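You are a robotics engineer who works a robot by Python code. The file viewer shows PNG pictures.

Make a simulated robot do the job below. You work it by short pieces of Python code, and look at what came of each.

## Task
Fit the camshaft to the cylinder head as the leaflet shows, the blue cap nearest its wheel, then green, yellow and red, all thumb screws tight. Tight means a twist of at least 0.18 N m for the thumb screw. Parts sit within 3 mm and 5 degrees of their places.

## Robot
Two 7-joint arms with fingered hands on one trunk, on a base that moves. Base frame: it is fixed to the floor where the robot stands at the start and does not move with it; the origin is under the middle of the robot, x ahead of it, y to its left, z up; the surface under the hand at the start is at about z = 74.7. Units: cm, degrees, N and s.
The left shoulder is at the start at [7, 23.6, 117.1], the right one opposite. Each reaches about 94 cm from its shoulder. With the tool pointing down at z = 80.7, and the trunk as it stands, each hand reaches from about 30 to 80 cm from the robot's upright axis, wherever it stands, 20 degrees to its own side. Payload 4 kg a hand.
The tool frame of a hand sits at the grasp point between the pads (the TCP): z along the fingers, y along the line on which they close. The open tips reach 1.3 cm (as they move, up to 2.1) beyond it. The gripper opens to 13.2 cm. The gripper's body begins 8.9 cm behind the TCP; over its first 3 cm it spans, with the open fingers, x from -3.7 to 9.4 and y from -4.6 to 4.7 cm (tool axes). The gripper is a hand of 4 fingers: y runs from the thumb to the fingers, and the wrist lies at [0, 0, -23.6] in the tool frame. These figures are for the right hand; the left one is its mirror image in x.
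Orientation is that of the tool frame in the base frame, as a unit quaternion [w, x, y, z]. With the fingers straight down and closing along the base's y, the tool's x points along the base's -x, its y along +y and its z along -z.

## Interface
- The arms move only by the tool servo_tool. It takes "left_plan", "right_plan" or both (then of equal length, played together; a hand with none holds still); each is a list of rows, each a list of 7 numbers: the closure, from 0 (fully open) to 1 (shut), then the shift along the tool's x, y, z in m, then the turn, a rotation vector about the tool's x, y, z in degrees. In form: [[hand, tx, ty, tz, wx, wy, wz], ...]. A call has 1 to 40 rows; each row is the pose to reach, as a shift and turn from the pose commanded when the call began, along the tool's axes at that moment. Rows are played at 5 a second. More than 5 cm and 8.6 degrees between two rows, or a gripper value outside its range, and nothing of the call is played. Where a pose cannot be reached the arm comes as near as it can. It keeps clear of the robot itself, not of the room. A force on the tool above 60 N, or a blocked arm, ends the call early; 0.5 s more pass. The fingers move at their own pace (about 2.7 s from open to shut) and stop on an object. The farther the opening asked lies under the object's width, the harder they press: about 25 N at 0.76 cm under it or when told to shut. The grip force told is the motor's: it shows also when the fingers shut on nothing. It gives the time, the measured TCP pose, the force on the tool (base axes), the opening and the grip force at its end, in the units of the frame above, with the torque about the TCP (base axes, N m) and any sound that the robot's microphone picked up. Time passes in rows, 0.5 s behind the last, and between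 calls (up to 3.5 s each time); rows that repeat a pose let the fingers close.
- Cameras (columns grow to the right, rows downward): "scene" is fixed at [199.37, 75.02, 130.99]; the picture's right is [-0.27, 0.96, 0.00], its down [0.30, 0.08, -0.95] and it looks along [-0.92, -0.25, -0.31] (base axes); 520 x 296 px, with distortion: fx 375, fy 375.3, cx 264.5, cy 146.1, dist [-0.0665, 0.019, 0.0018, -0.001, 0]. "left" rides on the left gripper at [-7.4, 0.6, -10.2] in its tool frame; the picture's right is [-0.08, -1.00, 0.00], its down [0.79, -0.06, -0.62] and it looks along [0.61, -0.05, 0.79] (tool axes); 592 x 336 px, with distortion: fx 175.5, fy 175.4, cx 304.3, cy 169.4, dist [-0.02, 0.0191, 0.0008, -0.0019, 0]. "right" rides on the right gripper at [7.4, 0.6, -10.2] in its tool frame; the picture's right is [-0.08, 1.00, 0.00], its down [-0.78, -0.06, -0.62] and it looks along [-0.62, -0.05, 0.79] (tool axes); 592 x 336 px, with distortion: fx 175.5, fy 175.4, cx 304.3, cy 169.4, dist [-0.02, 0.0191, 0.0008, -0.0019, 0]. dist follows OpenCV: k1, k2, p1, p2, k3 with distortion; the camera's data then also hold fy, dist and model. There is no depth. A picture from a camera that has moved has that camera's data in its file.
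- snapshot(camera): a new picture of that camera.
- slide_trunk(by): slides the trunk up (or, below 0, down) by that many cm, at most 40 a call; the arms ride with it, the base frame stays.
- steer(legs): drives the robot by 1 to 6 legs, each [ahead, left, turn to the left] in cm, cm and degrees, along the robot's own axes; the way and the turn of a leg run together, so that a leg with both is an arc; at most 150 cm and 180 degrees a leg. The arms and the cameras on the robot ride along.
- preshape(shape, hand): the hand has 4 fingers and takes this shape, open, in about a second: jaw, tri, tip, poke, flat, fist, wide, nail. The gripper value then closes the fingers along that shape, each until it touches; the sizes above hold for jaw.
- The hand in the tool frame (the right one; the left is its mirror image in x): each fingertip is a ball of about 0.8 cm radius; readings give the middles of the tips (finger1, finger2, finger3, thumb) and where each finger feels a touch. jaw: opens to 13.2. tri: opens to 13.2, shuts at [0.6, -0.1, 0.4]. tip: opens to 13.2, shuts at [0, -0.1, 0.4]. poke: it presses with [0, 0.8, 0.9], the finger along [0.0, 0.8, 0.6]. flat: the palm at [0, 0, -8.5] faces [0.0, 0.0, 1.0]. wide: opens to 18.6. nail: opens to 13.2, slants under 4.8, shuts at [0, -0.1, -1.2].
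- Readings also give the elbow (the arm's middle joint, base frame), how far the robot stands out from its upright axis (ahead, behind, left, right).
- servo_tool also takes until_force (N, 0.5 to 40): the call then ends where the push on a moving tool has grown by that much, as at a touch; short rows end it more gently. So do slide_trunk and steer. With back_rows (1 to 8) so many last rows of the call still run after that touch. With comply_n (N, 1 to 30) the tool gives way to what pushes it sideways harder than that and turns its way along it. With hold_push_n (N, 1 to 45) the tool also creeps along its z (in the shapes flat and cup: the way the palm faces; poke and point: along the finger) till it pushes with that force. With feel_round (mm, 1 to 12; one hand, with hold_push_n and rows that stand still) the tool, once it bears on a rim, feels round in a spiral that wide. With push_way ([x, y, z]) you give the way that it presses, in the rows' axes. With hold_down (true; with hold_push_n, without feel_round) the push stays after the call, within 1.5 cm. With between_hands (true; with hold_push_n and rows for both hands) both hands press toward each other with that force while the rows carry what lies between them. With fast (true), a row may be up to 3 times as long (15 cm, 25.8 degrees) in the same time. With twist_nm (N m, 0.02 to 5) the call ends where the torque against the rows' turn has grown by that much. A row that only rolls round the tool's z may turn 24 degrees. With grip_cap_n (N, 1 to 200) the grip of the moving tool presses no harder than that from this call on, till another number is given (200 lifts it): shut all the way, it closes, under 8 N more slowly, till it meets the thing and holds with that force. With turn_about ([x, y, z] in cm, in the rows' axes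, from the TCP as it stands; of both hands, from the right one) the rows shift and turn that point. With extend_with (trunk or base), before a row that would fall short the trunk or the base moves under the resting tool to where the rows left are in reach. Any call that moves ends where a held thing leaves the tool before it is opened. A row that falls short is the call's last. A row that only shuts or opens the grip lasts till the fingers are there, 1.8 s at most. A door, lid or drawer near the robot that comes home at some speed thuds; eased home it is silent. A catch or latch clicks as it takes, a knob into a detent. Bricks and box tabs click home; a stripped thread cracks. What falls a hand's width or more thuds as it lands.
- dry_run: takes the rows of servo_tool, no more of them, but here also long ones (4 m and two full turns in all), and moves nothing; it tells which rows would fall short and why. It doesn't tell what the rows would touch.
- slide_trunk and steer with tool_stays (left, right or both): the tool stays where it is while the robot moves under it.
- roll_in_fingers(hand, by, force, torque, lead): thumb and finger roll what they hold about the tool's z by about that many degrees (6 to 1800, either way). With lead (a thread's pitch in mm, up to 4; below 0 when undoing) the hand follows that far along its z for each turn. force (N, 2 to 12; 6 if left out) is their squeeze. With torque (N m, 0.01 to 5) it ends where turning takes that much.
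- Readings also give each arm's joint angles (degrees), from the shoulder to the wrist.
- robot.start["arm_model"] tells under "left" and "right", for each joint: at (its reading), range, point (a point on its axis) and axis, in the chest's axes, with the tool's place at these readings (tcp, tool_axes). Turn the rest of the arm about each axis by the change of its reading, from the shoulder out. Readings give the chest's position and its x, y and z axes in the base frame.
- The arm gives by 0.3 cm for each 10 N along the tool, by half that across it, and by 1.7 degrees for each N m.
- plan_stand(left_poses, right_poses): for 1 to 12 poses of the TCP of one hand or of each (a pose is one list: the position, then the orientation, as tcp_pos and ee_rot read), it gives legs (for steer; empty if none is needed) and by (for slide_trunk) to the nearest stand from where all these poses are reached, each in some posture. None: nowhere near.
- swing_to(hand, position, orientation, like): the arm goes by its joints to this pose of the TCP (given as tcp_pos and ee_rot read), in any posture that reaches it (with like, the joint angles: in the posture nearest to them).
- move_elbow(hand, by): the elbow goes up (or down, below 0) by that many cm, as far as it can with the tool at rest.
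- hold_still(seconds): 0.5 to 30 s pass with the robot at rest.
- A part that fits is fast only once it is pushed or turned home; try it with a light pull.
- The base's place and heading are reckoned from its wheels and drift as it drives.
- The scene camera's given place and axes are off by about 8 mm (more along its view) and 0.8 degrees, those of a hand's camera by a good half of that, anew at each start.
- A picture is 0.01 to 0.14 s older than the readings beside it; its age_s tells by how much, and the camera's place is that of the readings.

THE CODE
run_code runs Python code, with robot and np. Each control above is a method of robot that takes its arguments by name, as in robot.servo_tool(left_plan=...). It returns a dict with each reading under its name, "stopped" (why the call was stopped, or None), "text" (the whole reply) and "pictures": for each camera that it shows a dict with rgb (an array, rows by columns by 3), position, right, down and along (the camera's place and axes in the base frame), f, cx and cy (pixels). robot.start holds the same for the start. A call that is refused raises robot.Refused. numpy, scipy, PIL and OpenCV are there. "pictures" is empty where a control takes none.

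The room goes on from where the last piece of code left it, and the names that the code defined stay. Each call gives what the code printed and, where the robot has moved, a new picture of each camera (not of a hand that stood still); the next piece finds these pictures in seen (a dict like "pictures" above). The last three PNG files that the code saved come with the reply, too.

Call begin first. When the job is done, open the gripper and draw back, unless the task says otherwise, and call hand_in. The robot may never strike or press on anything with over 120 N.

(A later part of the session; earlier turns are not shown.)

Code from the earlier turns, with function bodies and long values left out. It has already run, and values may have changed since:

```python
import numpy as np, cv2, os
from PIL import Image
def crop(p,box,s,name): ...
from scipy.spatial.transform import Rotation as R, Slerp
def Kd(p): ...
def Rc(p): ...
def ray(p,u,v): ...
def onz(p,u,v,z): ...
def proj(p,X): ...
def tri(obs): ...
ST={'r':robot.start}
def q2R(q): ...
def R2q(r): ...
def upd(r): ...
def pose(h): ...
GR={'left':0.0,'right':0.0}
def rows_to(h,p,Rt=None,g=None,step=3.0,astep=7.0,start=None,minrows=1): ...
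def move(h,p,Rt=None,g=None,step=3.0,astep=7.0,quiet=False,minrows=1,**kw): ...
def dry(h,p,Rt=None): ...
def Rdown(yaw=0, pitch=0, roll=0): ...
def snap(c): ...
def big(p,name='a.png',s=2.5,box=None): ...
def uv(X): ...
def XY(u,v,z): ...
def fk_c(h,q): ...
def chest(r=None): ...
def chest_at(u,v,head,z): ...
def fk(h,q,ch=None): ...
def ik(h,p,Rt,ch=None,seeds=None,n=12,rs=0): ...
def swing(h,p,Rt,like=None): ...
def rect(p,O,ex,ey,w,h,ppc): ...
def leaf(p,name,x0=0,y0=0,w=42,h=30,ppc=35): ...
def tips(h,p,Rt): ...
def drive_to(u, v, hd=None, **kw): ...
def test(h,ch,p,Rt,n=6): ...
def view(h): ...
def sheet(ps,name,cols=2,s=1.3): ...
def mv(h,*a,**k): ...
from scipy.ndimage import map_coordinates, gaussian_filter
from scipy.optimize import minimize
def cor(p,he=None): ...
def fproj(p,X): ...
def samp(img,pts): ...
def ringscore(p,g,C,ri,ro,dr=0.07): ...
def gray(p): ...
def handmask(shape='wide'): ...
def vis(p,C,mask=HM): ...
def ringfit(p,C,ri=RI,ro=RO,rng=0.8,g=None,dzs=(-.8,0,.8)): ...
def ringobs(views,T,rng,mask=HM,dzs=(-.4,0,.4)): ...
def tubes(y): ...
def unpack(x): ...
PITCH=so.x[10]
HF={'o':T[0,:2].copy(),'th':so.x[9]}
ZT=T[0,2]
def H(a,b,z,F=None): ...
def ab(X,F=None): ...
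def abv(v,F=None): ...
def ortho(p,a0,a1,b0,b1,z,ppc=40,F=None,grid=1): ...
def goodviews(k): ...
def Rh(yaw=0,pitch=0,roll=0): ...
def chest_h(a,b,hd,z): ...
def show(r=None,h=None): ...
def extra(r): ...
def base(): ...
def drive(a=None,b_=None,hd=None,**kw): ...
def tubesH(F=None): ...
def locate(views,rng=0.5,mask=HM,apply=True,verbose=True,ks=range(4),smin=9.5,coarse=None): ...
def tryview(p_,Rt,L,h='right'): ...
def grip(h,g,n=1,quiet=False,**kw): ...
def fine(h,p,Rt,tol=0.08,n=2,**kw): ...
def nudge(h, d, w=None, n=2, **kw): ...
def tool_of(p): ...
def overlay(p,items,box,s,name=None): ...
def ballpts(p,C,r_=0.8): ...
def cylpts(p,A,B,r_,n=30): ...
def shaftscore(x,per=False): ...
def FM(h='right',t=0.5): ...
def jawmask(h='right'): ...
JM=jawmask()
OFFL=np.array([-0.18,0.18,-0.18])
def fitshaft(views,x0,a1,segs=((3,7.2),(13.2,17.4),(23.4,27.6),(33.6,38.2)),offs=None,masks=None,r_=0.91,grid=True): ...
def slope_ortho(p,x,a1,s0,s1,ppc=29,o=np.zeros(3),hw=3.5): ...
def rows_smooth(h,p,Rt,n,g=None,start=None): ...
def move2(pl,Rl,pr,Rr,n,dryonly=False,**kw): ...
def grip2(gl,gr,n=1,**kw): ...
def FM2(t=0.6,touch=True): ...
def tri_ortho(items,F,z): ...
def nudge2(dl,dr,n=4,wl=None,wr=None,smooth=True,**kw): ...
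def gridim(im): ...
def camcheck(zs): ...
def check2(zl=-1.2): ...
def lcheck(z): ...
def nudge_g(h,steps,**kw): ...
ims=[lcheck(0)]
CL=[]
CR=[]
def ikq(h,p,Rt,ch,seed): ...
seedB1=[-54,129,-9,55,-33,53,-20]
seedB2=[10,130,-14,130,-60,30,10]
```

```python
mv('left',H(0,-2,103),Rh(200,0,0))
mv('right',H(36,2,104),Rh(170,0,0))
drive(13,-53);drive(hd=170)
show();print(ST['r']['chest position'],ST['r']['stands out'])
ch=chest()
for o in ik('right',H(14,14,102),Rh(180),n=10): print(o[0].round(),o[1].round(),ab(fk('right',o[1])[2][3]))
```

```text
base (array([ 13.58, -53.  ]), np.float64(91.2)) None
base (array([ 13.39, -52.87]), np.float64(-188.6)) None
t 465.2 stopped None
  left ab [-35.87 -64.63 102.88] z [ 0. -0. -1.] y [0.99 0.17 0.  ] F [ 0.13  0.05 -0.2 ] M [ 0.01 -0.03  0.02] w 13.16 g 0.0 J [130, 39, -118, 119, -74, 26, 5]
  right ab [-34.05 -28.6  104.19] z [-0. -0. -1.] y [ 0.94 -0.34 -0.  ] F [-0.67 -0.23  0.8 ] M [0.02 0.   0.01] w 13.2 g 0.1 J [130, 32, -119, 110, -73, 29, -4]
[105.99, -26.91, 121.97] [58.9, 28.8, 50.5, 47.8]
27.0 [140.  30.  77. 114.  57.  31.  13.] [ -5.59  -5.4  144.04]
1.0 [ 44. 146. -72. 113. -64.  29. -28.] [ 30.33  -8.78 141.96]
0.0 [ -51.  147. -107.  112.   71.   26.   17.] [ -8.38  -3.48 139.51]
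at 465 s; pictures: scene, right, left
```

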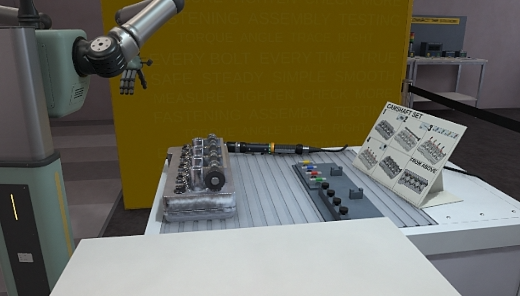

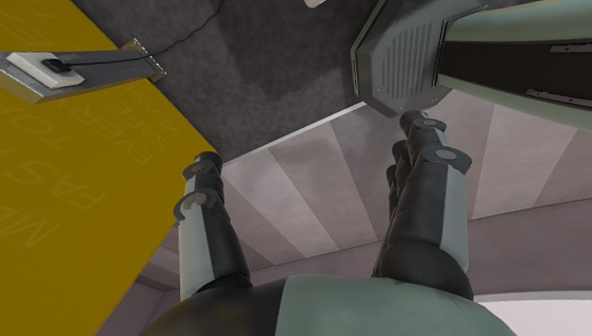

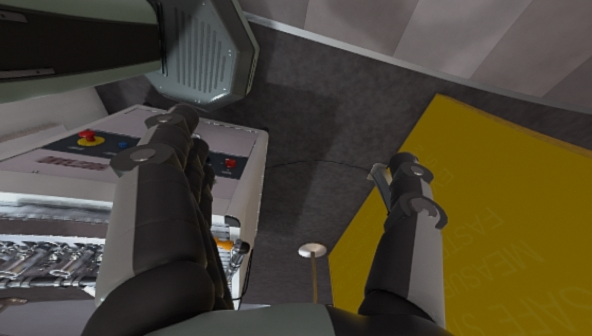

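```python
for nm,seed in (('A2',[140,30,77,114,57,31,13]),('B',[10,120,-60,130,-45,0,10])):
    print(nm)
    for z,p_ in ((130,H(0,5.4,91)),(130,H(10.2,5.4,91)),(130,H(20.4,5.4,91)),(130,H(30.6,5.4,91)),(122,H(14,14,98)),(118,H(14,25,96)),(110,H(14,36,88)),(108,H(20.2,42,78.7)),(108,H(2.2,42,78.7))):
        o=ikq('right',p_,Rh(180),chest_h(13,-47.8,171,z),seed)
        print('  ',z,ab(p_),None if o is None else (round(o[0]),o[1].round().astype(int).tolist()))
        if o is not None: seed=o[1]
```

```text
A2
   130 [-0.   5.4 91. ] (13, [110, 16, 118, 131, 52, -6, 30])
   130 [10.2  5.4 91. ] (9, [118, 35, 111, 135, 48, -7, 9])
   130 [20.4  5.4 91. ] (13, [125, 52, 96, 131, 50, -5, -9])
   130 [30.6  5.4 91. ] (22, [130, 67, 81, 122, 58, -2, -18])
   122 [14. 14. 98.] (20, [134, 28, 81, 124, 55, 22, 8])
   118 [14. 25. 96.] (28, [140, 37, 82, 100, 56, 32, 21])
   110 [14. 36. 88.] (23, [147, 53, 85, 68, 58, 45, 35])
   108 [20.2 42.  78.7] (4, [166, 74, 79, 40, 48, 57, 31])
   108 [ 2.2 42.  78.7] (29, [130, 64, 118, 43, 46, 56, 45])
B
   130 [-0.   5.4 91. ] (12, [25, 117, -67, 132, -45, -5, 10])
   130 [10.2  5.4 91. ] (9, [24, 129, -88, 135, -26, -5, -5])
   130 [20.4  5.4 91. ] (12, [-18, 128, -97, 132, 23, -2, -15])
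   130 [30.6  5.4 91. ] (21, [-25, 117, -113, 123, 45, 1, -22])
   122 [14. 14. 98.] (0, [-66, 147, -103, 122, 79, 16, 12])
   118 [14. 25. 96.] (3, [6, 144, -81, 104, -15, 40, -12])
   110 [14. 36. 88.] (22, [13, 125, -71, 71, -47, 48, -35])
   108 [20.2 42.  78.7] (39, [10, 108, -81, 45, -37, 58, -38])
   108 [ 2.2 42.  78.7] (34, [-31, 113, -40, 49, -30, 58, -17])
at 465 s; pictures: none, as the robot has not moved
```

```python
r=upd(robot.slide_trunk(by=12))
pt=H(-4,8,114);o=ikq('right',pt,Rh(180),chest(),[140,30,77,114,57,31,13]);print(o)
q0=np.array(ST['r']['right_joint angles'])
for t in np.linspace(0,1,7):
    p_,Rm,pts=fk('right',q0+(o[1]-q0)*t);print(round(t,2),ab(p_),ab(pts[3]),ab(pts[5]))
try: swing('right',pt,Rh(180),o[1])
except robot.Refused as e: print('refused',e)
```

```text
(np.float64(21.263189634903753), array([133.38,   6.44,  95.69, 122.74,  55.35,  29.16,  35.06]), array([ 57.95, -32.79, 156.88]))
0.0 [-33.59 -28.43 116.23] [-12.91  -8.09 152.26] [-33.44 -28.33 139.87]
0.17 [-29.06 -57.51 140.  ] [-12.87 -10.77 154.79] [-23.96 -42.39 157.44]
0.33 [  0.53 -65.62 165.43] [-12.22 -12.56 156.75] [ -3.99 -43.29 171.73]
0.5 [ 33.62 -44.02 174.22] [-11.67 -13.53 157.85] [ 15.18 -29.32 175.75]
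0.67 [ 44.6   -7.92 160.46] [-11.83 -14.14 158.07] [ 22.16  -8.27 167.87]
0.83 [ 26.45  15.02 134.43] [-12.9  -15.09 157.63] [ 13.56   7.19 152.64]
1.0 [ -3.99   8.   114.  ] [-14.64 -16.97 156.88] [ -3.99   7.99 137.64]
refused it found no way there; nothing moved
at 467 s; pictures: scene, right, left
```

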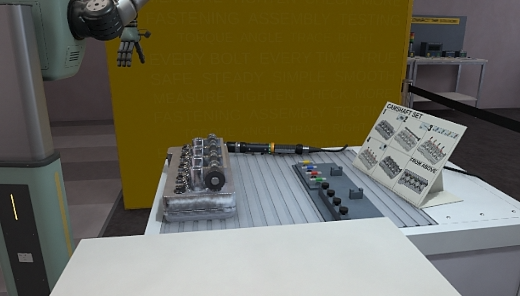

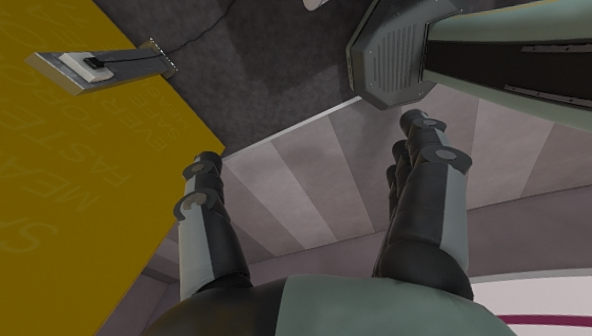

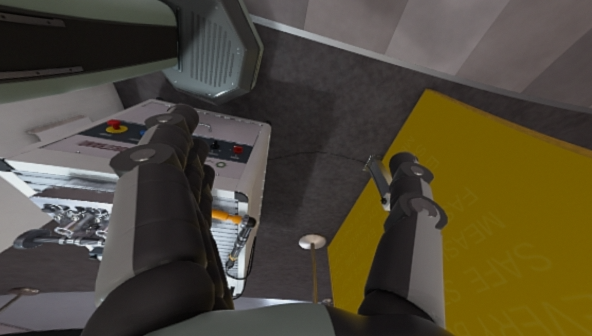

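```python
done=False
for pt,seed in ((H(0,36,112),[130,60,118,43,46,56,45]),(H(-10,32,112),[130,50,118,43,46,56,45]),(H(10,35,112),[0,115,-70,45,-37,58,-30])):
    o=ikq('right',pt,Rh(180),chest(),seed);print(ab(pt),o)
    if o is None: continue
    try:
        swing('right',pt,Rh(180),o[1]);done=True;break
    except robot.Refused as e: print('refused',e)
```

```text
[  0.  36. 112.] (np.float64(28.017715254510648), array([141.98,  56.34, 106.5 ,  49.07,  51.31,  58.51,  48.26]), array([ 74.31, -10.79, 146.21]))
refused it found no way there; nothing moved
[-10.  32. 112.] (np.float64(31.686756227031495), array([133.22,  45.57, 114.11,  56.49,  52.31,  53.75,  56.69]), array([ 67.87, -13.92, 147.88]))
refused it found no way there; nothing moved
[ 10.  35. 112.] (np.float64(26.625024237050994), array([  0.96, 120.37, -63.57,  59.04, -44.51,  55.62, -33.62]), array([ 84.2 , -10.95, 148.76]))
t 473.4 stopped None
  right ab [ 10.    35.02 112.11] z [ 0. -0. -1.] y [ 0. -1.  0.] F [0.04 0.76 0.2 ] M [-0.01  0.    0.01] w 13.2 g 0.0 J [0, 122, -65, 60, -40, 57, -31]
at 473 s; pictures: scene, right
```

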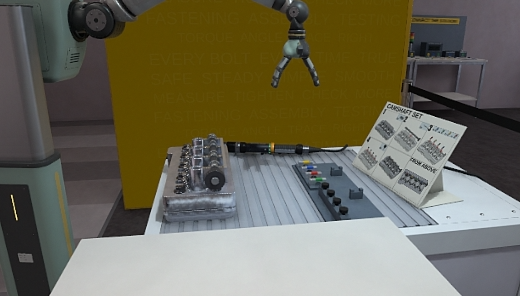

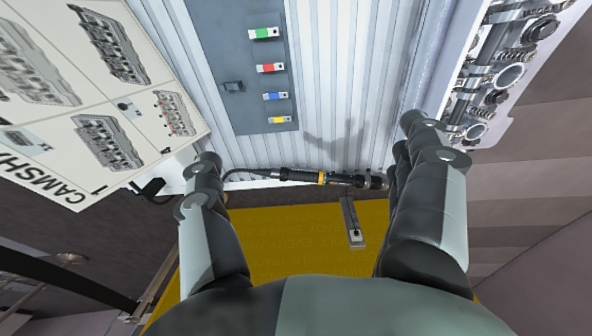

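```python
U=[]
mv('right',H(14,22,101),Rh(180))
tryview(H(16,4,96),Rh(180,3,0),U)
locate(U,coarse=3,mask=JM)
tryview(H(27,3,96),Rh(180,3,0),U)
tryview(H(20,3,97),Rh(215,0,0),U)
locate(U,mask=JM)
print(base());show(h='right');print(ST['r']['chest position'])
```

```text
rings [(0, 0, 10), (0, 1, 13), (0, 2, 19)] px 0.06 cost 3.0 shift at mid [-1.45 -0.06] dth 1.33
rings [(0, 0, 10), (0, 1, 13), (0, 2, 19), (1, 1, 12), (1, 2, 13), (1, 3, 19), (2, 0, 10), (2, 1, 14), (2, 2, 17)] px 0.06 cost 11.0 shift at mid [0.06 0.09] dth -0.04
(array([ 13.48, -52.9 ]), np.float64(-189.9))
t 480.4 stopped None
  right ab [19.85  3.   97.2 ] z [ 0.  0. -1.] y [ 0.58 -0.82  0.  ] F [-0.52  1.17  0.2 ] M [-0.01 -0.02 -0.02] w 13.2 g 0.0 J [25, 140, -104, 132, -16, 4, -57]
[105.98, -26.73, 133.26]
at 480 s; pictures: scene, right
```

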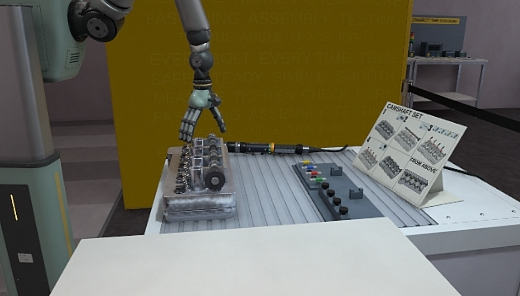

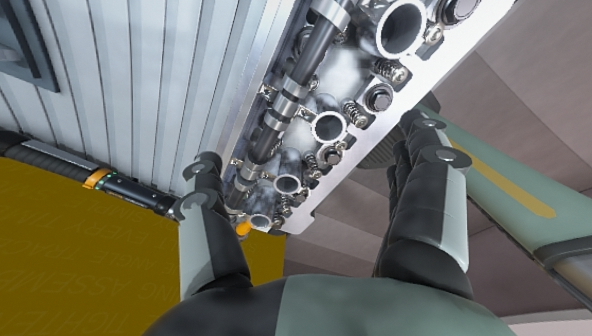

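```python
mv('right',H(14,20,100),Rh(180))
drive(13.5,-49.2)
r=upd(robot.preshape(shape='tip',hand='right'));GR['right']=0;print(r['right_fingertips'])
mv('right',H(11,36,106),Rh(180))
r=upd(robot.slide_trunk(by=-16));show(h='right')
K=[]
tryview(H(11,41,88),Rh(180),K)
r=upd(robot.slide_trunk(by=-4))
grip('right',0.35,2)
K.append(view('right'));show(h='right');print(ST['r']['chest position'])
sheet(K,'a.png',1,2.2)
```

```text
base (array([ 12.9 , -49.33]), np.float64(-189.8)) None
[[2.32, 10.04, -1.02], [-0.03, 7.48, 0.55], [-2.38, 10.06, -1.04], [0.05, -7.67, 0.37]]
t 489.4 stopped None
  right ab [10.95 36.11 90.01] z [ 0.  0. -1.] y [ 0. -1.  0.] F [-0.1 -0.4  0.6] M [0.01 0.   0.  ] w 13.2 g 0.1 J [6, 119, -66, 68, -40, 46, -28]
g 0.35 w 8.57 f 0.0 [[2.39, 10.26, -1.2], [0.03, 5.03, 0.5], [-2.31, 9.95, -1.07], [-0.07, -5.3, 0.42]]
t 494.1 stopped None
  right ab [11.13 40.86 84.08] z [ 0.  0. -1.] y [ 0. -1.  0.] F [ 0.32  0.62 -0.1 ] M [-0.01 -0.    0.  ] w 8.57 g 0.0 J [-12, 110, -57, 49, -36, 56, -30]
[104.73, -23.61, 113.36]
at 494 s; pictures: scene, right, left, a.png
```

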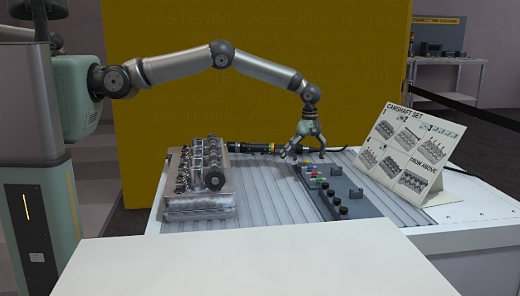

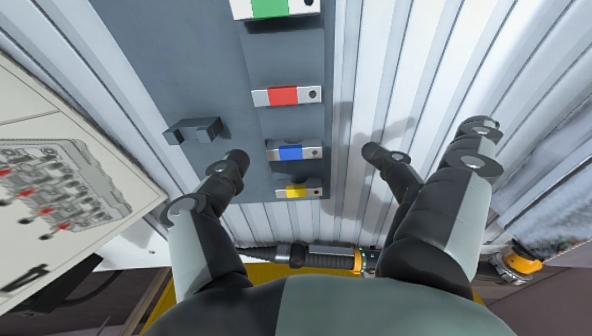

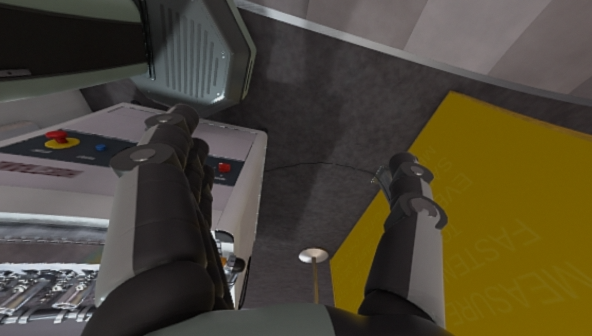

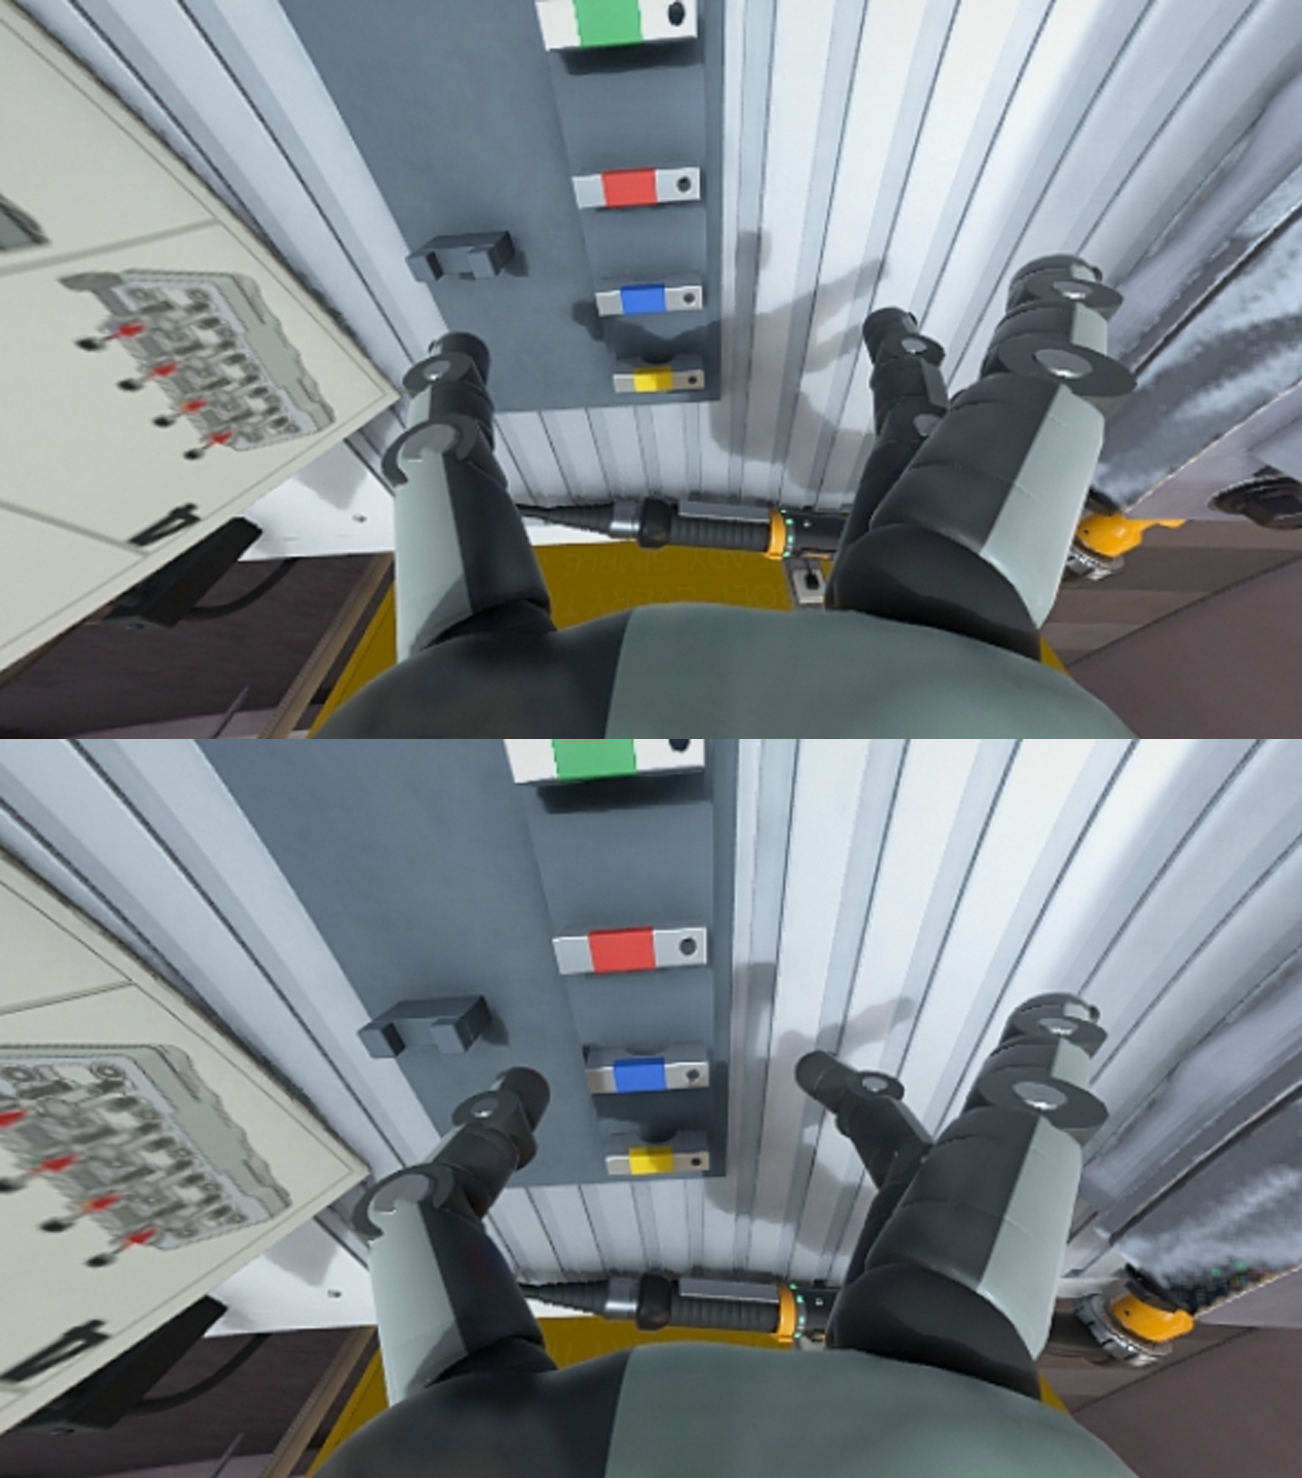

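```python
tryview(H(15,41.5,82.5),Rh(180),K)
tryview(H(3,41.5,82.5),Rh(180),K)
tryview(H(9,42,83),Rh(180,-35,0),K)
tryview(H(9,42,83),Rh(110,-5,0),K)
show(h='right')
KC=[cor(p) for p in K]
sheet(K[2:],'a.png',2,1.3)
Image.fromarray(np.vstack([ortho(p,0,23,38,46,79,60) for p in (KC[1],KC[2],KC[5])])).save('b.png')
```

```text
t 503.1 stopped None
  right ab [ 8.91 42.12 83.11] z [-0.03  0.12 -0.99] y [-0.94 -0.34 -0.01] F [0.05 0.54 1.9 ] M [-0.01  0.    0.  ] w 8.64 g 0.0 J [65, 89, -60, 19, -84, -4, -10]
at 503 s; pictures: scene, right, a.png, b.png
```

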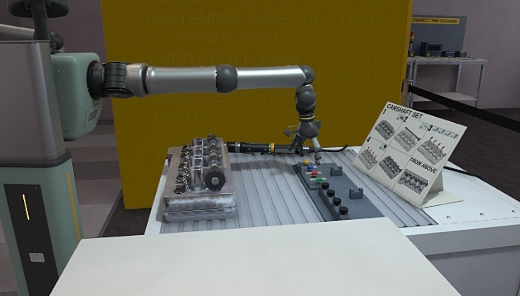

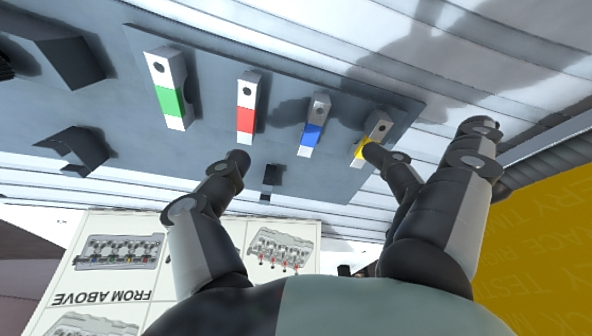

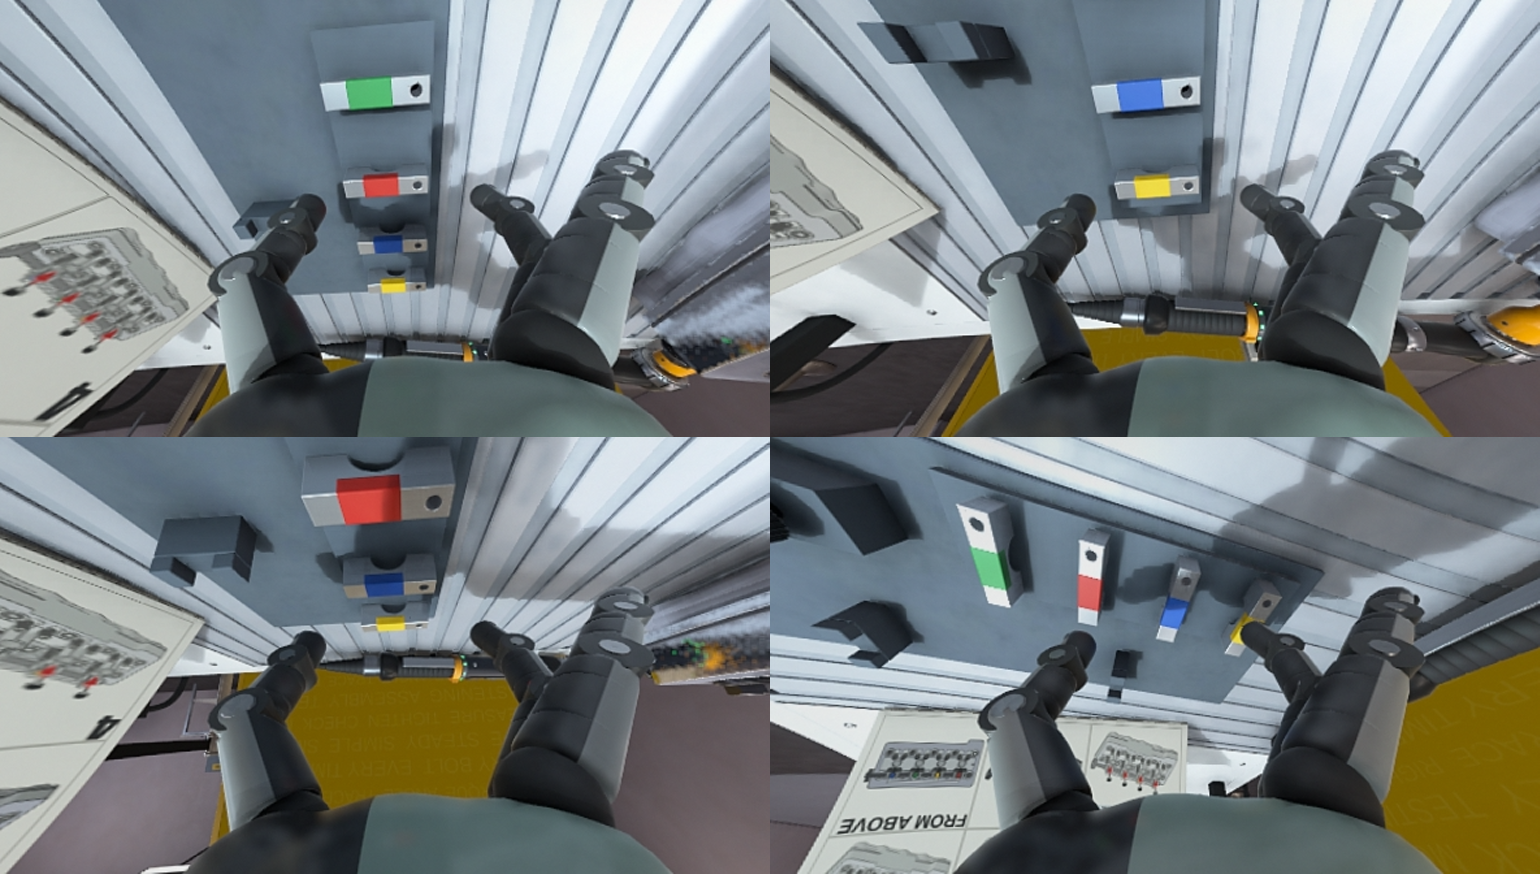

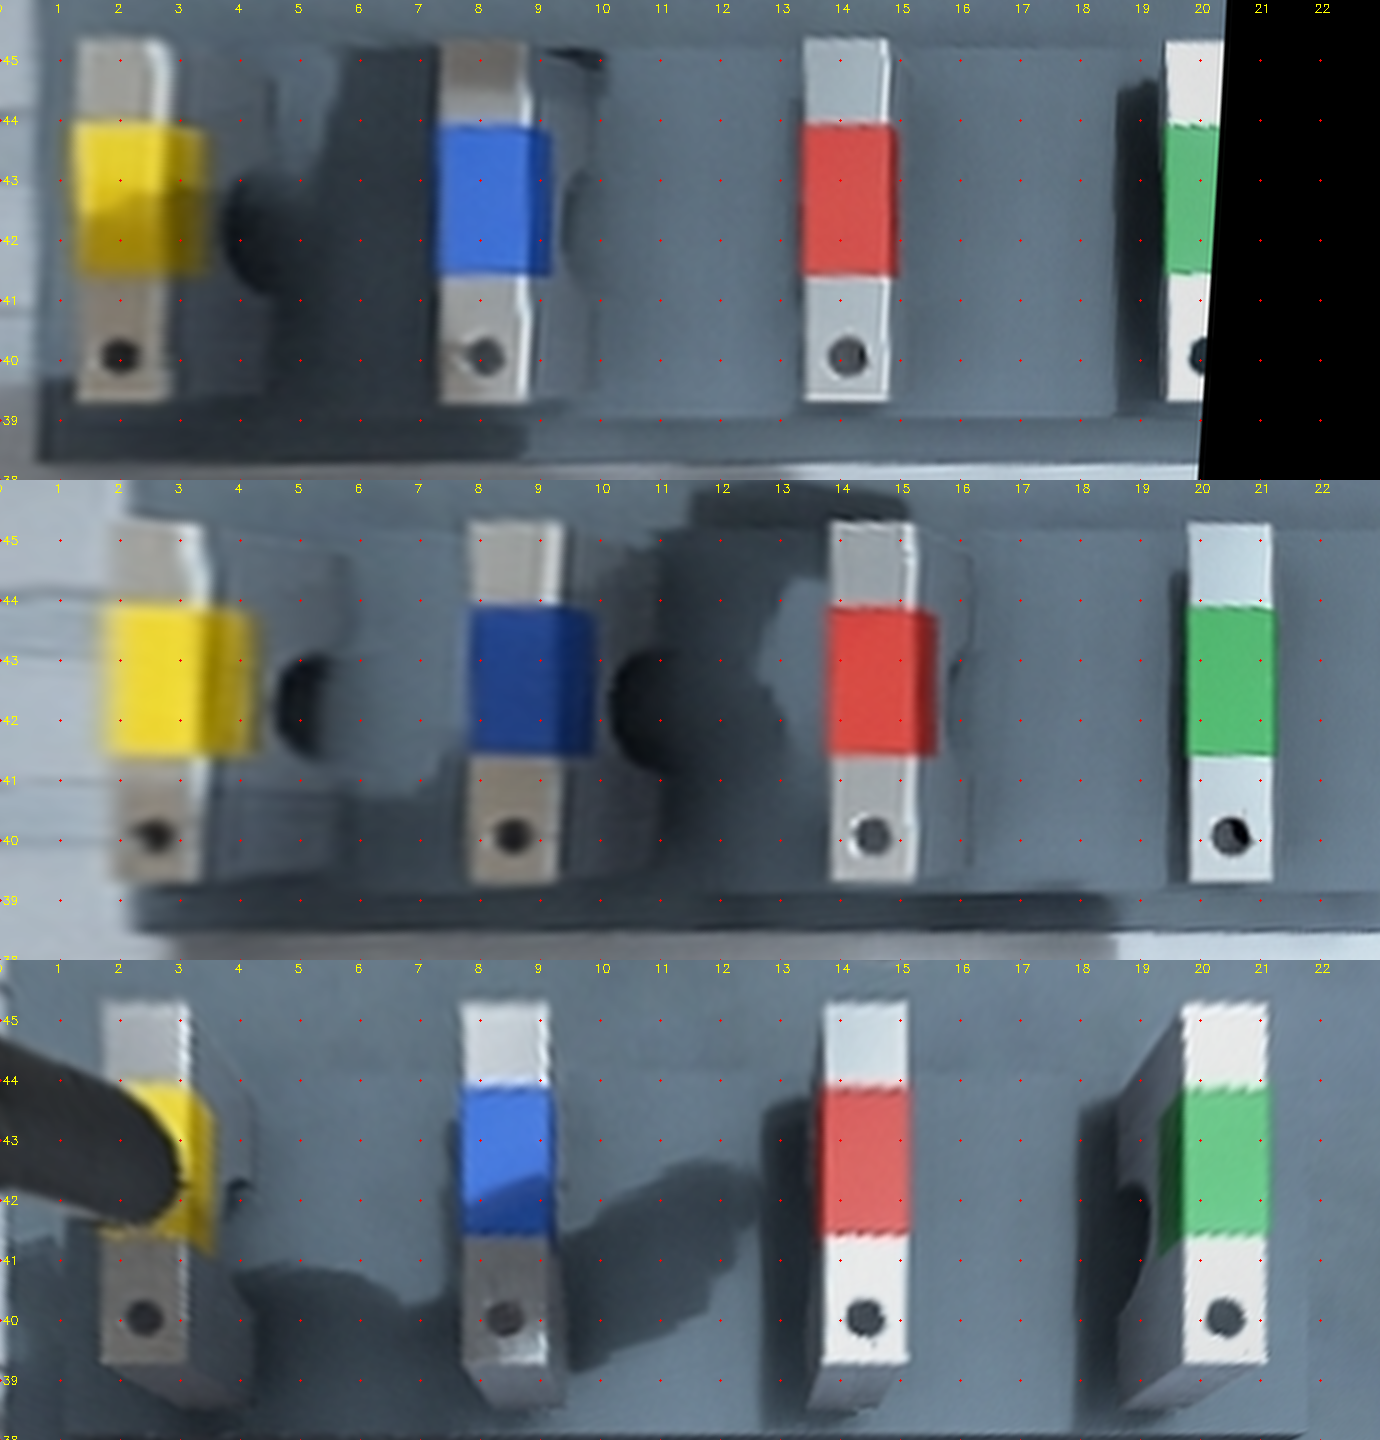

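```python
def capedges(g=None):
    # list of (points, normals) in cap frame; origin = middle of top face, x across, y along (hole at -y)
    L,Wd,c0,c1,hy,hr=g if g is not None else CAPG
    P_=[];N_=[]
    def seg(a,b,n,k):
        for t in np.linspace(0.08,0.92,k): P_.append(np.array(a)*(1-t)+np.array(b)*t);N_.append(n)
    seg((-Wd,-L,0),(-Wd,L,0),(1,0,0),26);seg((Wd,-L,0),(Wd,L,0),(1,0,0),26)
    for y in (-L,L,c0,c1): seg((-Wd,y,0),(Wd,y,0),(0,1,0),9)
    for t in np.linspace(0,2*np.pi,16,endpoint=False): P_.append(np.array([hr*np.cos(t),hy+hr*np.sin(t),0]));N_.append((np.cos(t),np.sin(t),0))
    return np.array(P_),np.array(N_,float)
CAPG=[3.0,0.7,-0.88,1.62,-2.22,0.31]
def rgbf(p): return [gaussian_filter(p['rgb'][...,i].astype(float),0.5) for i in range(3)]
def capscore(p,ch,C,Rm,g=None,dr=0.07):
    P_,N_=capedges(g)
    a=fproj(p,C[...,None,:]+(P_-dr*N_)@Rm.T);b=fproj(p,C[...,None,:]+(P_+dr*N_)@Rm.T)
    d=np.sqrt(sum((samp(c,a)-samp(c,b))**2 for c in ch)/3)
    return np.sqrt(d+4).mean(-1)
def Rhead(yaw=0,rb=0,ra=0): return (R.from_euler('z',HF['th']+np.radians(yaw))*R.from_euler('y',rb,degrees=True)*R.from_euler('x',ra,degrees=True)).as_matrix()
def capfit(p,C,rng=0.8,freez=True,yaw0=0):
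    ch=rgbf(p);xs=np.arange(-rng,rng+.01,.06);D=np.array([[a,b,0] for a in xs for b in xs])
    s=capscore(p,ch,C+D,Rhead(yaw0));d=D[np.argmax(s)];o=np.array(p['position'])
    def cen(x):
        c=C+[x[0],x[1],0];return o+(c-o)*(1+(x[3] if freez else 0)/(C[2]-o[2]))
    x0=np.array([d[0],d[1],yaw0,0])
    so=minimize(lambda x:-capscore(p,ch,cen(x),Rhead(x[2])),x0,method='Nelder-Mead',options={'xatol':2e-3,'fatol':1e-4,'initial_simplex':x0+np.vstack([np.zeros(4),np.diag([.05,.05,1,.25])])})
    return cen(so.x),so.x[2],-so.fun
CAPA={'yellow':2.3,'blue':8.3,'red':14.3,'green':20.3}
fits=[]
for i,p in enumerate(KC):
    for nm,a in CAPA.items():
        q=fproj(p,np.array([H(a+da,42.3+db,79) for da in (-1,1) for db in (-3,3)]))
        if q[:,1].min()<2 or (i==5 and nm=='yellow') or np.linalg.norm(H(a,42.3,79)-p['position'])>21: continue
        c,yw,s=capfit(p,H(a,42.3,79));print(i,nm,ab(c),round(yw,1),round(s,1));fits.append((i,c,yw))
chs={i:rgbf(KC[i]) for i,c,yw in fits}
so=minimize(lambda g:-sum(capscore(KC[i],chs[i],c,Rhead(yw),g) for i,c,yw in fits),CAPG,method='Powell');print(so.x.round(3).tolist())
mv('right',H(8.3,41,85),Rh(150,0,0));mv('right',H(8.3,41,85),Rh(180,0,0));show(h='right')
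r=upd(robot.move_elbow(hand='right',by=8));show(r,'right')
```

```text
0 red [14.36 42.26 78.94] -0.0 8.2
1 blue [ 8.26 42.27 79.25] 0.2 6.5
1 red [14.16 42.3  79.12] 0.1 8.2
2 blue [ 8.82 42.27 79.22] -0.4 5.8
2 red [14.61 42.28 79.09] 0.2 7.5
2 green [20.5  42.29 78.9 ] 0.0 9.5
3 yellow [ 2.22 42.33 79.12] -0.0 7.6
3 blue [ 8.14 42.31 79.03] -0.0 9.4
4 blue [ 8.45 42.2  78.94] 0.4 5.7
4 red [14.44 42.21 78.97] -0.1 7.2
5 blue [ 8.47 42.17 79.15] -0.3 6.3
5 red [14.43 42.25 79.03] -0.2 8.9
5 green [20.44 42.27 78.98] -0.2 8.7
[2.99, 0.7, -0.884, 1.61, -2.23, 0.315]
OFF 0.9
t 506.8 stopped None
  right ab [ 8.57 41.04 84.14] z [-0.02  0.04 -1.  ] y [-0.68 -0.73 -0.02] F [0.45 0.44 1.  ] M [ 0.02 -0.02 -0.03] w 8.64 g 0.1 J [86, 74, -143, 2, -80, 57, -31]
  >> right hand out of reach, approached as far as the arm can: row 5 (row 5: joint 3, 4 at its end (1 is at the shoulder); short by 0.4 cm and 6.0 degrees)
OFF 0.86
t 507.4 stopped None
  right ab [ 8.39 40.93 84.15] z [-0.02  0.04 -1.  ] y [-0.57 -0.82 -0.02] F [ 0.26 -0.59  0.  ] M [-0.01  0.02  0.02] w 8.64 g 0.0 J [92, 75, -147, 5, -80, 55, -39]
  >> right hand out of reach, approached as far as the arm can: row 2 (row 2: joint 3 at its end (1 is at the shoulder); short by 0.3 cm and 4.0 degrees)
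t 507.4 stopped None
  right ab [ 8.39 40.93 84.15] z [-0.02  0.04 -1.  ] y [-0.57 -0.82 -0.02] F [ 0.26 -0.59  0.  ] M [-0.01  0.02  0.02] w 8.64 g 0.0 J [92, 75, -147, 5, -80, 55, -39]
  >> right hand out of reach, approached as far as the arm can: row 2 (row 2: joint 3 at its end (1 is at the shoulder); short by 0.3 cm and 4.0 degrees)
t 508.1 stopped None
  right ab [ 8.41 40.96 84.19] z [-0.02  0.04 -1.  ] y [-0.57 -0.82 -0.02] F [ 0.31 -0.27  0.5 ] M [ 0.04 -0.04  0.01] w 8.64 g 0.1 J [97, 76, -147, 7, -80, 50, -39]
  >> right hand out of reach, approached as far as the arm can: row 1
at 508 s; pictures: scene, right
```

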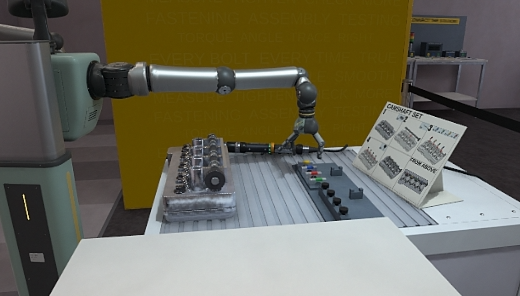

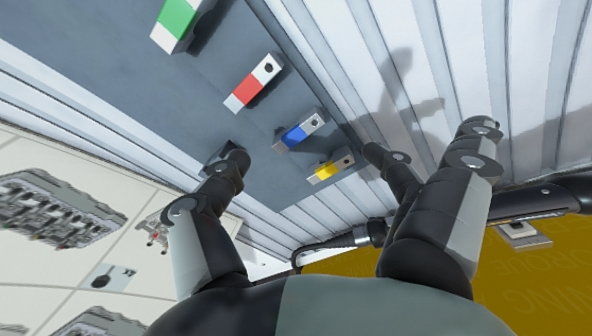

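```python
CAPG=[3.0,0.7,-0.885,1.61,-2.22,0.315]
r=upd(robot.slide_trunk(by=20));show(r,'right')
pt=H(8.3,37,105);o=ikq('right',pt,Rh(180),chest(),[-10,115,-57,55,-40,56,-30]);print(o)
try: swing('right',pt,Rh(180),o[1])
except robot.Refused as e: print('refused',e)
print(ST['r']['chest position'])
```

```text
t 510.9 stopped None
  right ab [  8.42  41.13 104.09] z [-0.02  0.04 -1.  ] y [-0.57 -0.82 -0.02] F [ 0.42  0.8  -0.3 ] M [-0.03 -0.01 -0.02] w 8.64 g 0.1 J [98, 76, -147, 7, -80, 50, -39]
(np.float64(31.459393948214597), array([  0.54, 115.54, -59.09,  64.61, -42.49,  45.73, -28.69]), array([ 83.9 ,  -6.39, 146.29]))
t 516.1 stopped None
  right ab [  8.24  36.87 105.04] z [-0. -0. -1.] y [ 0. -1.  0.] F [-0.5  -0.53  0.8 ] M [ 0.04 -0.02 -0.01] w 8.64 g 0.1 J [2, 115, -59, 64, -44, 46, -30]
[104.7, -23.57, 133.89]
at 516 s; pictures: scene, right, left
```

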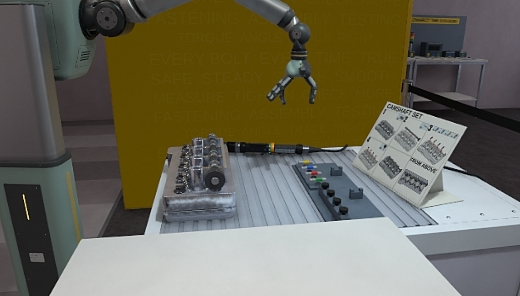

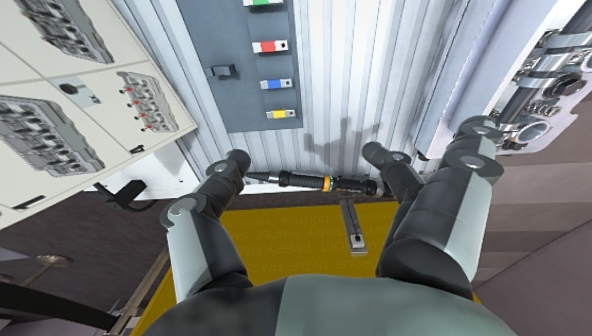

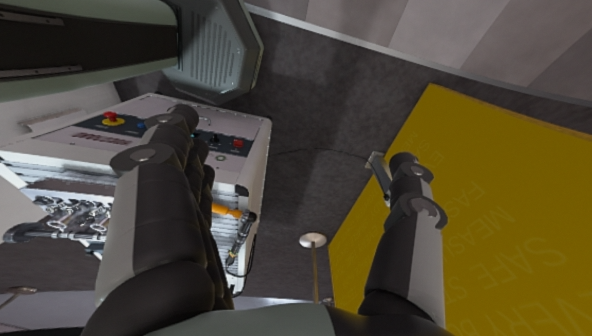

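```python
def settle(t=0.5): return upd(robot.hold_still(seconds=t))
def trunk_to(z):
    by=z-ST['r']['chest position'][2]
    if abs(by)>0.3:
        r=upd(robot.slide_trunk(by=float(by)))
        if r['stopped']: show(r,'right')
def measure_cap(C,rng=0.8,yaw0=0):
    settle();p=view('right');pc=cor(p);c,yw,s=capfit(pc,C,rng,yaw0=yaw0);return c,yw,s,pc
def tool_err(c,yw):
    t,Rt=pose('right');return abv(c-t),yw-(np.degrees(np.arctan2(*abv(Rt.apply([1,0,0]))[1::-1])))
def onray(pc,c,z): o=pc['position'];return o+(c-o)*(z-o[2])/(c[2]-o[2])
ZCAP=79.05
def approach_cap(nm):
    C=H(CAPA[nm],42.3,ZCAP)
    for z in (82.0,80.4):
        c,yw,s,pc=measure_cap(C,1.0 if z>81 else .6);print(nm,ab(c),round(yw,1),round(s,1),'tcp',ab(pose('right')[0]))
        C=onray(pc,c,ZCAP)
        mv('right',np.r_[C[:2]+Rh(180).apply([0,0.1,0])[:2],z],Rh(180+yw*0.5),step=1.0,minrows=3)
    c,yw,s,pc=measure_cap(C,.5);C=onray(pc,c,ZCAP);print(nm,ab(c),round(yw,1),round(s,1),'tcp',ab(pose('right')[0]))
    return C,yw
mv('right',H(8.3,39,108.5),Rh(180));trunk_to(110)
grip('right',0.42,2)
mv('right',H(8.3,42.2,83.5),Rh(180));show(h='right')
C,yw=approach_cap('blue');show(h='right')
```

```text
g 0.42 w 7.72 f 0.0 [[2.31, 10.31, -1.19], [-0.05, 4.61, 0.64], [-2.32, 9.88, -0.89], [0.05, -4.78, 0.4]]
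t 523.4 stopped None
  right ab [ 8.26 42.26 83.61] z [-0.  0. -1.] y [ 0. -1. -0.] F [-0.14 -0.49 -1.  ] M [0.01 0.02 0.02] w 7.72 g 0.1 J [-24, 111, -47, 43, -36, 62, -28]
blue [ 8.39 42.23 79.1 ] 0.1 6.9 tcp [ 8.38 42.37 83.53]
blue [ 8.4  42.23 79.14] -0.1 7.1 tcp [ 8.1  42.09 81.96]
blue [ 8.43 42.22 79.06] -0.2 7.2 tcp [ 8.49 42.11 80.43]
t 527.7 stopped None
  right ab [ 8.49 42.11 80.43] z [ 0.  0. -1.] y [-0. -1.  0.] F [-0.05 -0.09  0.3 ] M [ 0.03 -0.03 -0.03] w 7.72 g 0.1 J [-26, 109, -45, 43, -35, 59, -27]
at 528 s; pictures: scene, right, left
```

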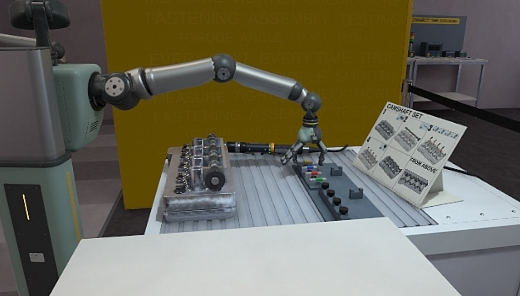

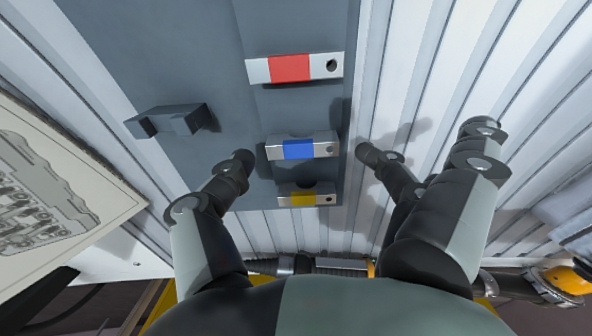

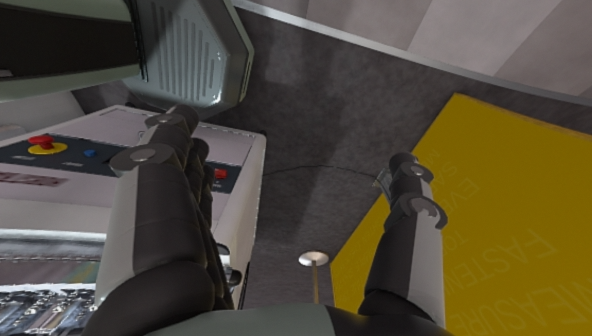

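```python
for i in range(3):
    r=settle(0.7);c,yw,s=capfit(cor(view('right')),C,0.4);print(ab(r['right_tcp_pos']),ab(c))
def goto_rel(h,p,Rt=None,n=3,**kw):
    r=move(h,p,Rt,quiet=True,minrows=n,**kw)
    if r['stopped']: show(r,h)
    return r
def final_cap(C,yw):
    off=Rh(180).apply([0,0.1,0])
    r=goto_rel('right',np.r_[C[:2]+off[:2],ZCAP-0.34],Rh(180+yw*.5),n=4,until_force=4)
    for i in range(3):
        c,yw,s,pc=measure_cap(C,.5);t,Rt=pose('right');C=onray(pc,c,(c[2]+ZCAP)/2)
        e=np.r_[C[:2]+off[:2],C[2]-0.34]-t;print('cap',ab(c),round(yw,1),'err',abv(e))
        if abs(abv(e)[0])<0.07 and abs(abv(e)[1])<0.1 and abs(e[2])<0.12: break
        nudge('right',abv(e),n=2)
    return C
C=final_cap(C,yw)
```

```text
[ 8.5  42.11 80.43] [ 8.42 42.22 79.06]
[ 8.5  42.11 80.43] [ 8.42 42.22 79.06]
[ 8.5  42.11 80.43] [ 8.42 42.22 79.05]
cap [ 8.41 42.31 79.13] -0.1 err [0.01 0.19 0.06]
cap [ 8.47 42.29 79.04] -0.3 err [ 0.14 -0.15 -0.04]
cap [ 8.37 42.21 79.01] -0.2 err [-0.1  -0.04 -0.01]
at 535 s; pictures: scene, right
```

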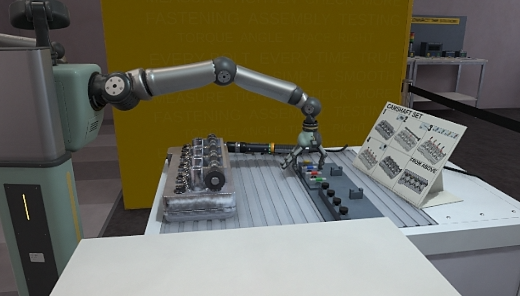

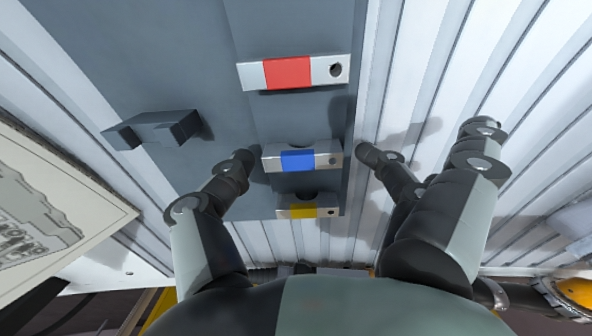

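```python
def held_fit(x0=None,p=None):
    # cap pose in the tool frame (6 dof), from the hand picture
    p=p or view('right');pc=cor(p);t,Rt=tool_of(p);ch=rgbf(p)
    R0=R.from_matrix([[1,0,0],[0,-1,0],[0,0,-1]])
    def f(x): return t+Rt.apply(x[:3]),(Rt*R0*R.from_rotvec(x[3:],degrees=True)).as_matrix()
    def cost(x):
        C_,Rm=f(x);return -capscore(pc,ch,C_,Rm)+0.002*(x[3]**2)*.3+0.002*(x[4]**2)*.3
    if x0 is None:
        best=None
        for dz in (-.7,-.5,-.35,-.2,0,.2):
            xs=np.arange(-.5,.51,.06);D=np.array([[a,b,dz] for a in xs for b in xs]);s=capscore(pc,ch,t+Rt.apply(D),(Rt*R0).as_matrix())
            if best is None or s.max()>best[0]: best=(s.max(),D[np.argmax(s)])
        x0=np.r_[best[1],0,0,0]
    for k in range(2):
        so=minimize(cost,x0,method='Nelder-Mead',options={'xatol':2e-3,'fatol':1e-5,'maxfev':1500,'initial_simplex':x0+np.vstack([np.zeros(6),np.diag([.06,.06,.12,2,3,1.5])])});x0=so.x
    return so.x,-so.fun,pc,f(so.x)
r=grip('right',1.0,1,grip_cap_n=12);FM();x,s,pc,_=held_fit();print('held',x,s)
r=nudge('right',[0,0,1.6],n=8,until_force=12);FM()
r=nudge('right',[0,0,3],n=3);FM();x,s,pc,(C_,Rm)=held_fit();print('held',x,s,ST['r']['right_fingertips'])
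def side(pc,C_,Rm,xoff=0.7,ppc=90,name=None,h=4.0):
    O=C_+Rm@np.array([xoff,-4,0.8]);im=rect(pc,O,Rm[:,1],-Rm[:,2],8,h+0.8,ppc).copy()
    for y in np.arange(-4,4.1,1):
        for z in np.arange(0,h+.01,.5): cv2.circle(im,(int((y+4)*ppc),int((z+.8)*ppc)),1,(255,0,0),-1)
    return im
Image.fromarray(np.hstack([side(pc,C_,Rm,0.7),side(pc,C_,Rm,0.0)])).save('a.png')
```

```text
g 1.0 w 5.44 f 11.6 [[2.35, 9.79, -0.87], [0.07, 3.33, 0.45], [-2.3, 9.81, -0.81], [-0.05, -3.92, 0.4]]
  >> right_touch: [-, [0.04, 2.89, 0.43], -, [0.03, -3.22, 0.32]]
right [ 8.36 41.94 78.8 ] F [-0.57  0.41  0.3 ] M [-0.01  0.03  0.01] w 5.39 g 12.1
held [ 0.01 -0.22 -0.12 -1.07  3.53  0.61] 7.0427364389376175
right [ 8.57 42.07 80.44] F [-0.71  0.59 -1.3 ] M [0.   0.   0.01] w 5.47 g 12.1
right [ 8.52 42.01 83.4 ] F [ 0.36  0.26 -0.6 ] M [ 0.02 -0.    0.  ] w 5.47 g 12.3
held [-0.12 -0.11 -0.24 -0.49  3.15  0.15] 6.6101678030294835 [[2.27, 7.75, 0.21], [-0.01, 3.24, 0.5], [-2.27, 7.75, 0.43], [-0.06, -3.93, 0.4]]
at 541 s; pictures: scene, right, a.png
```

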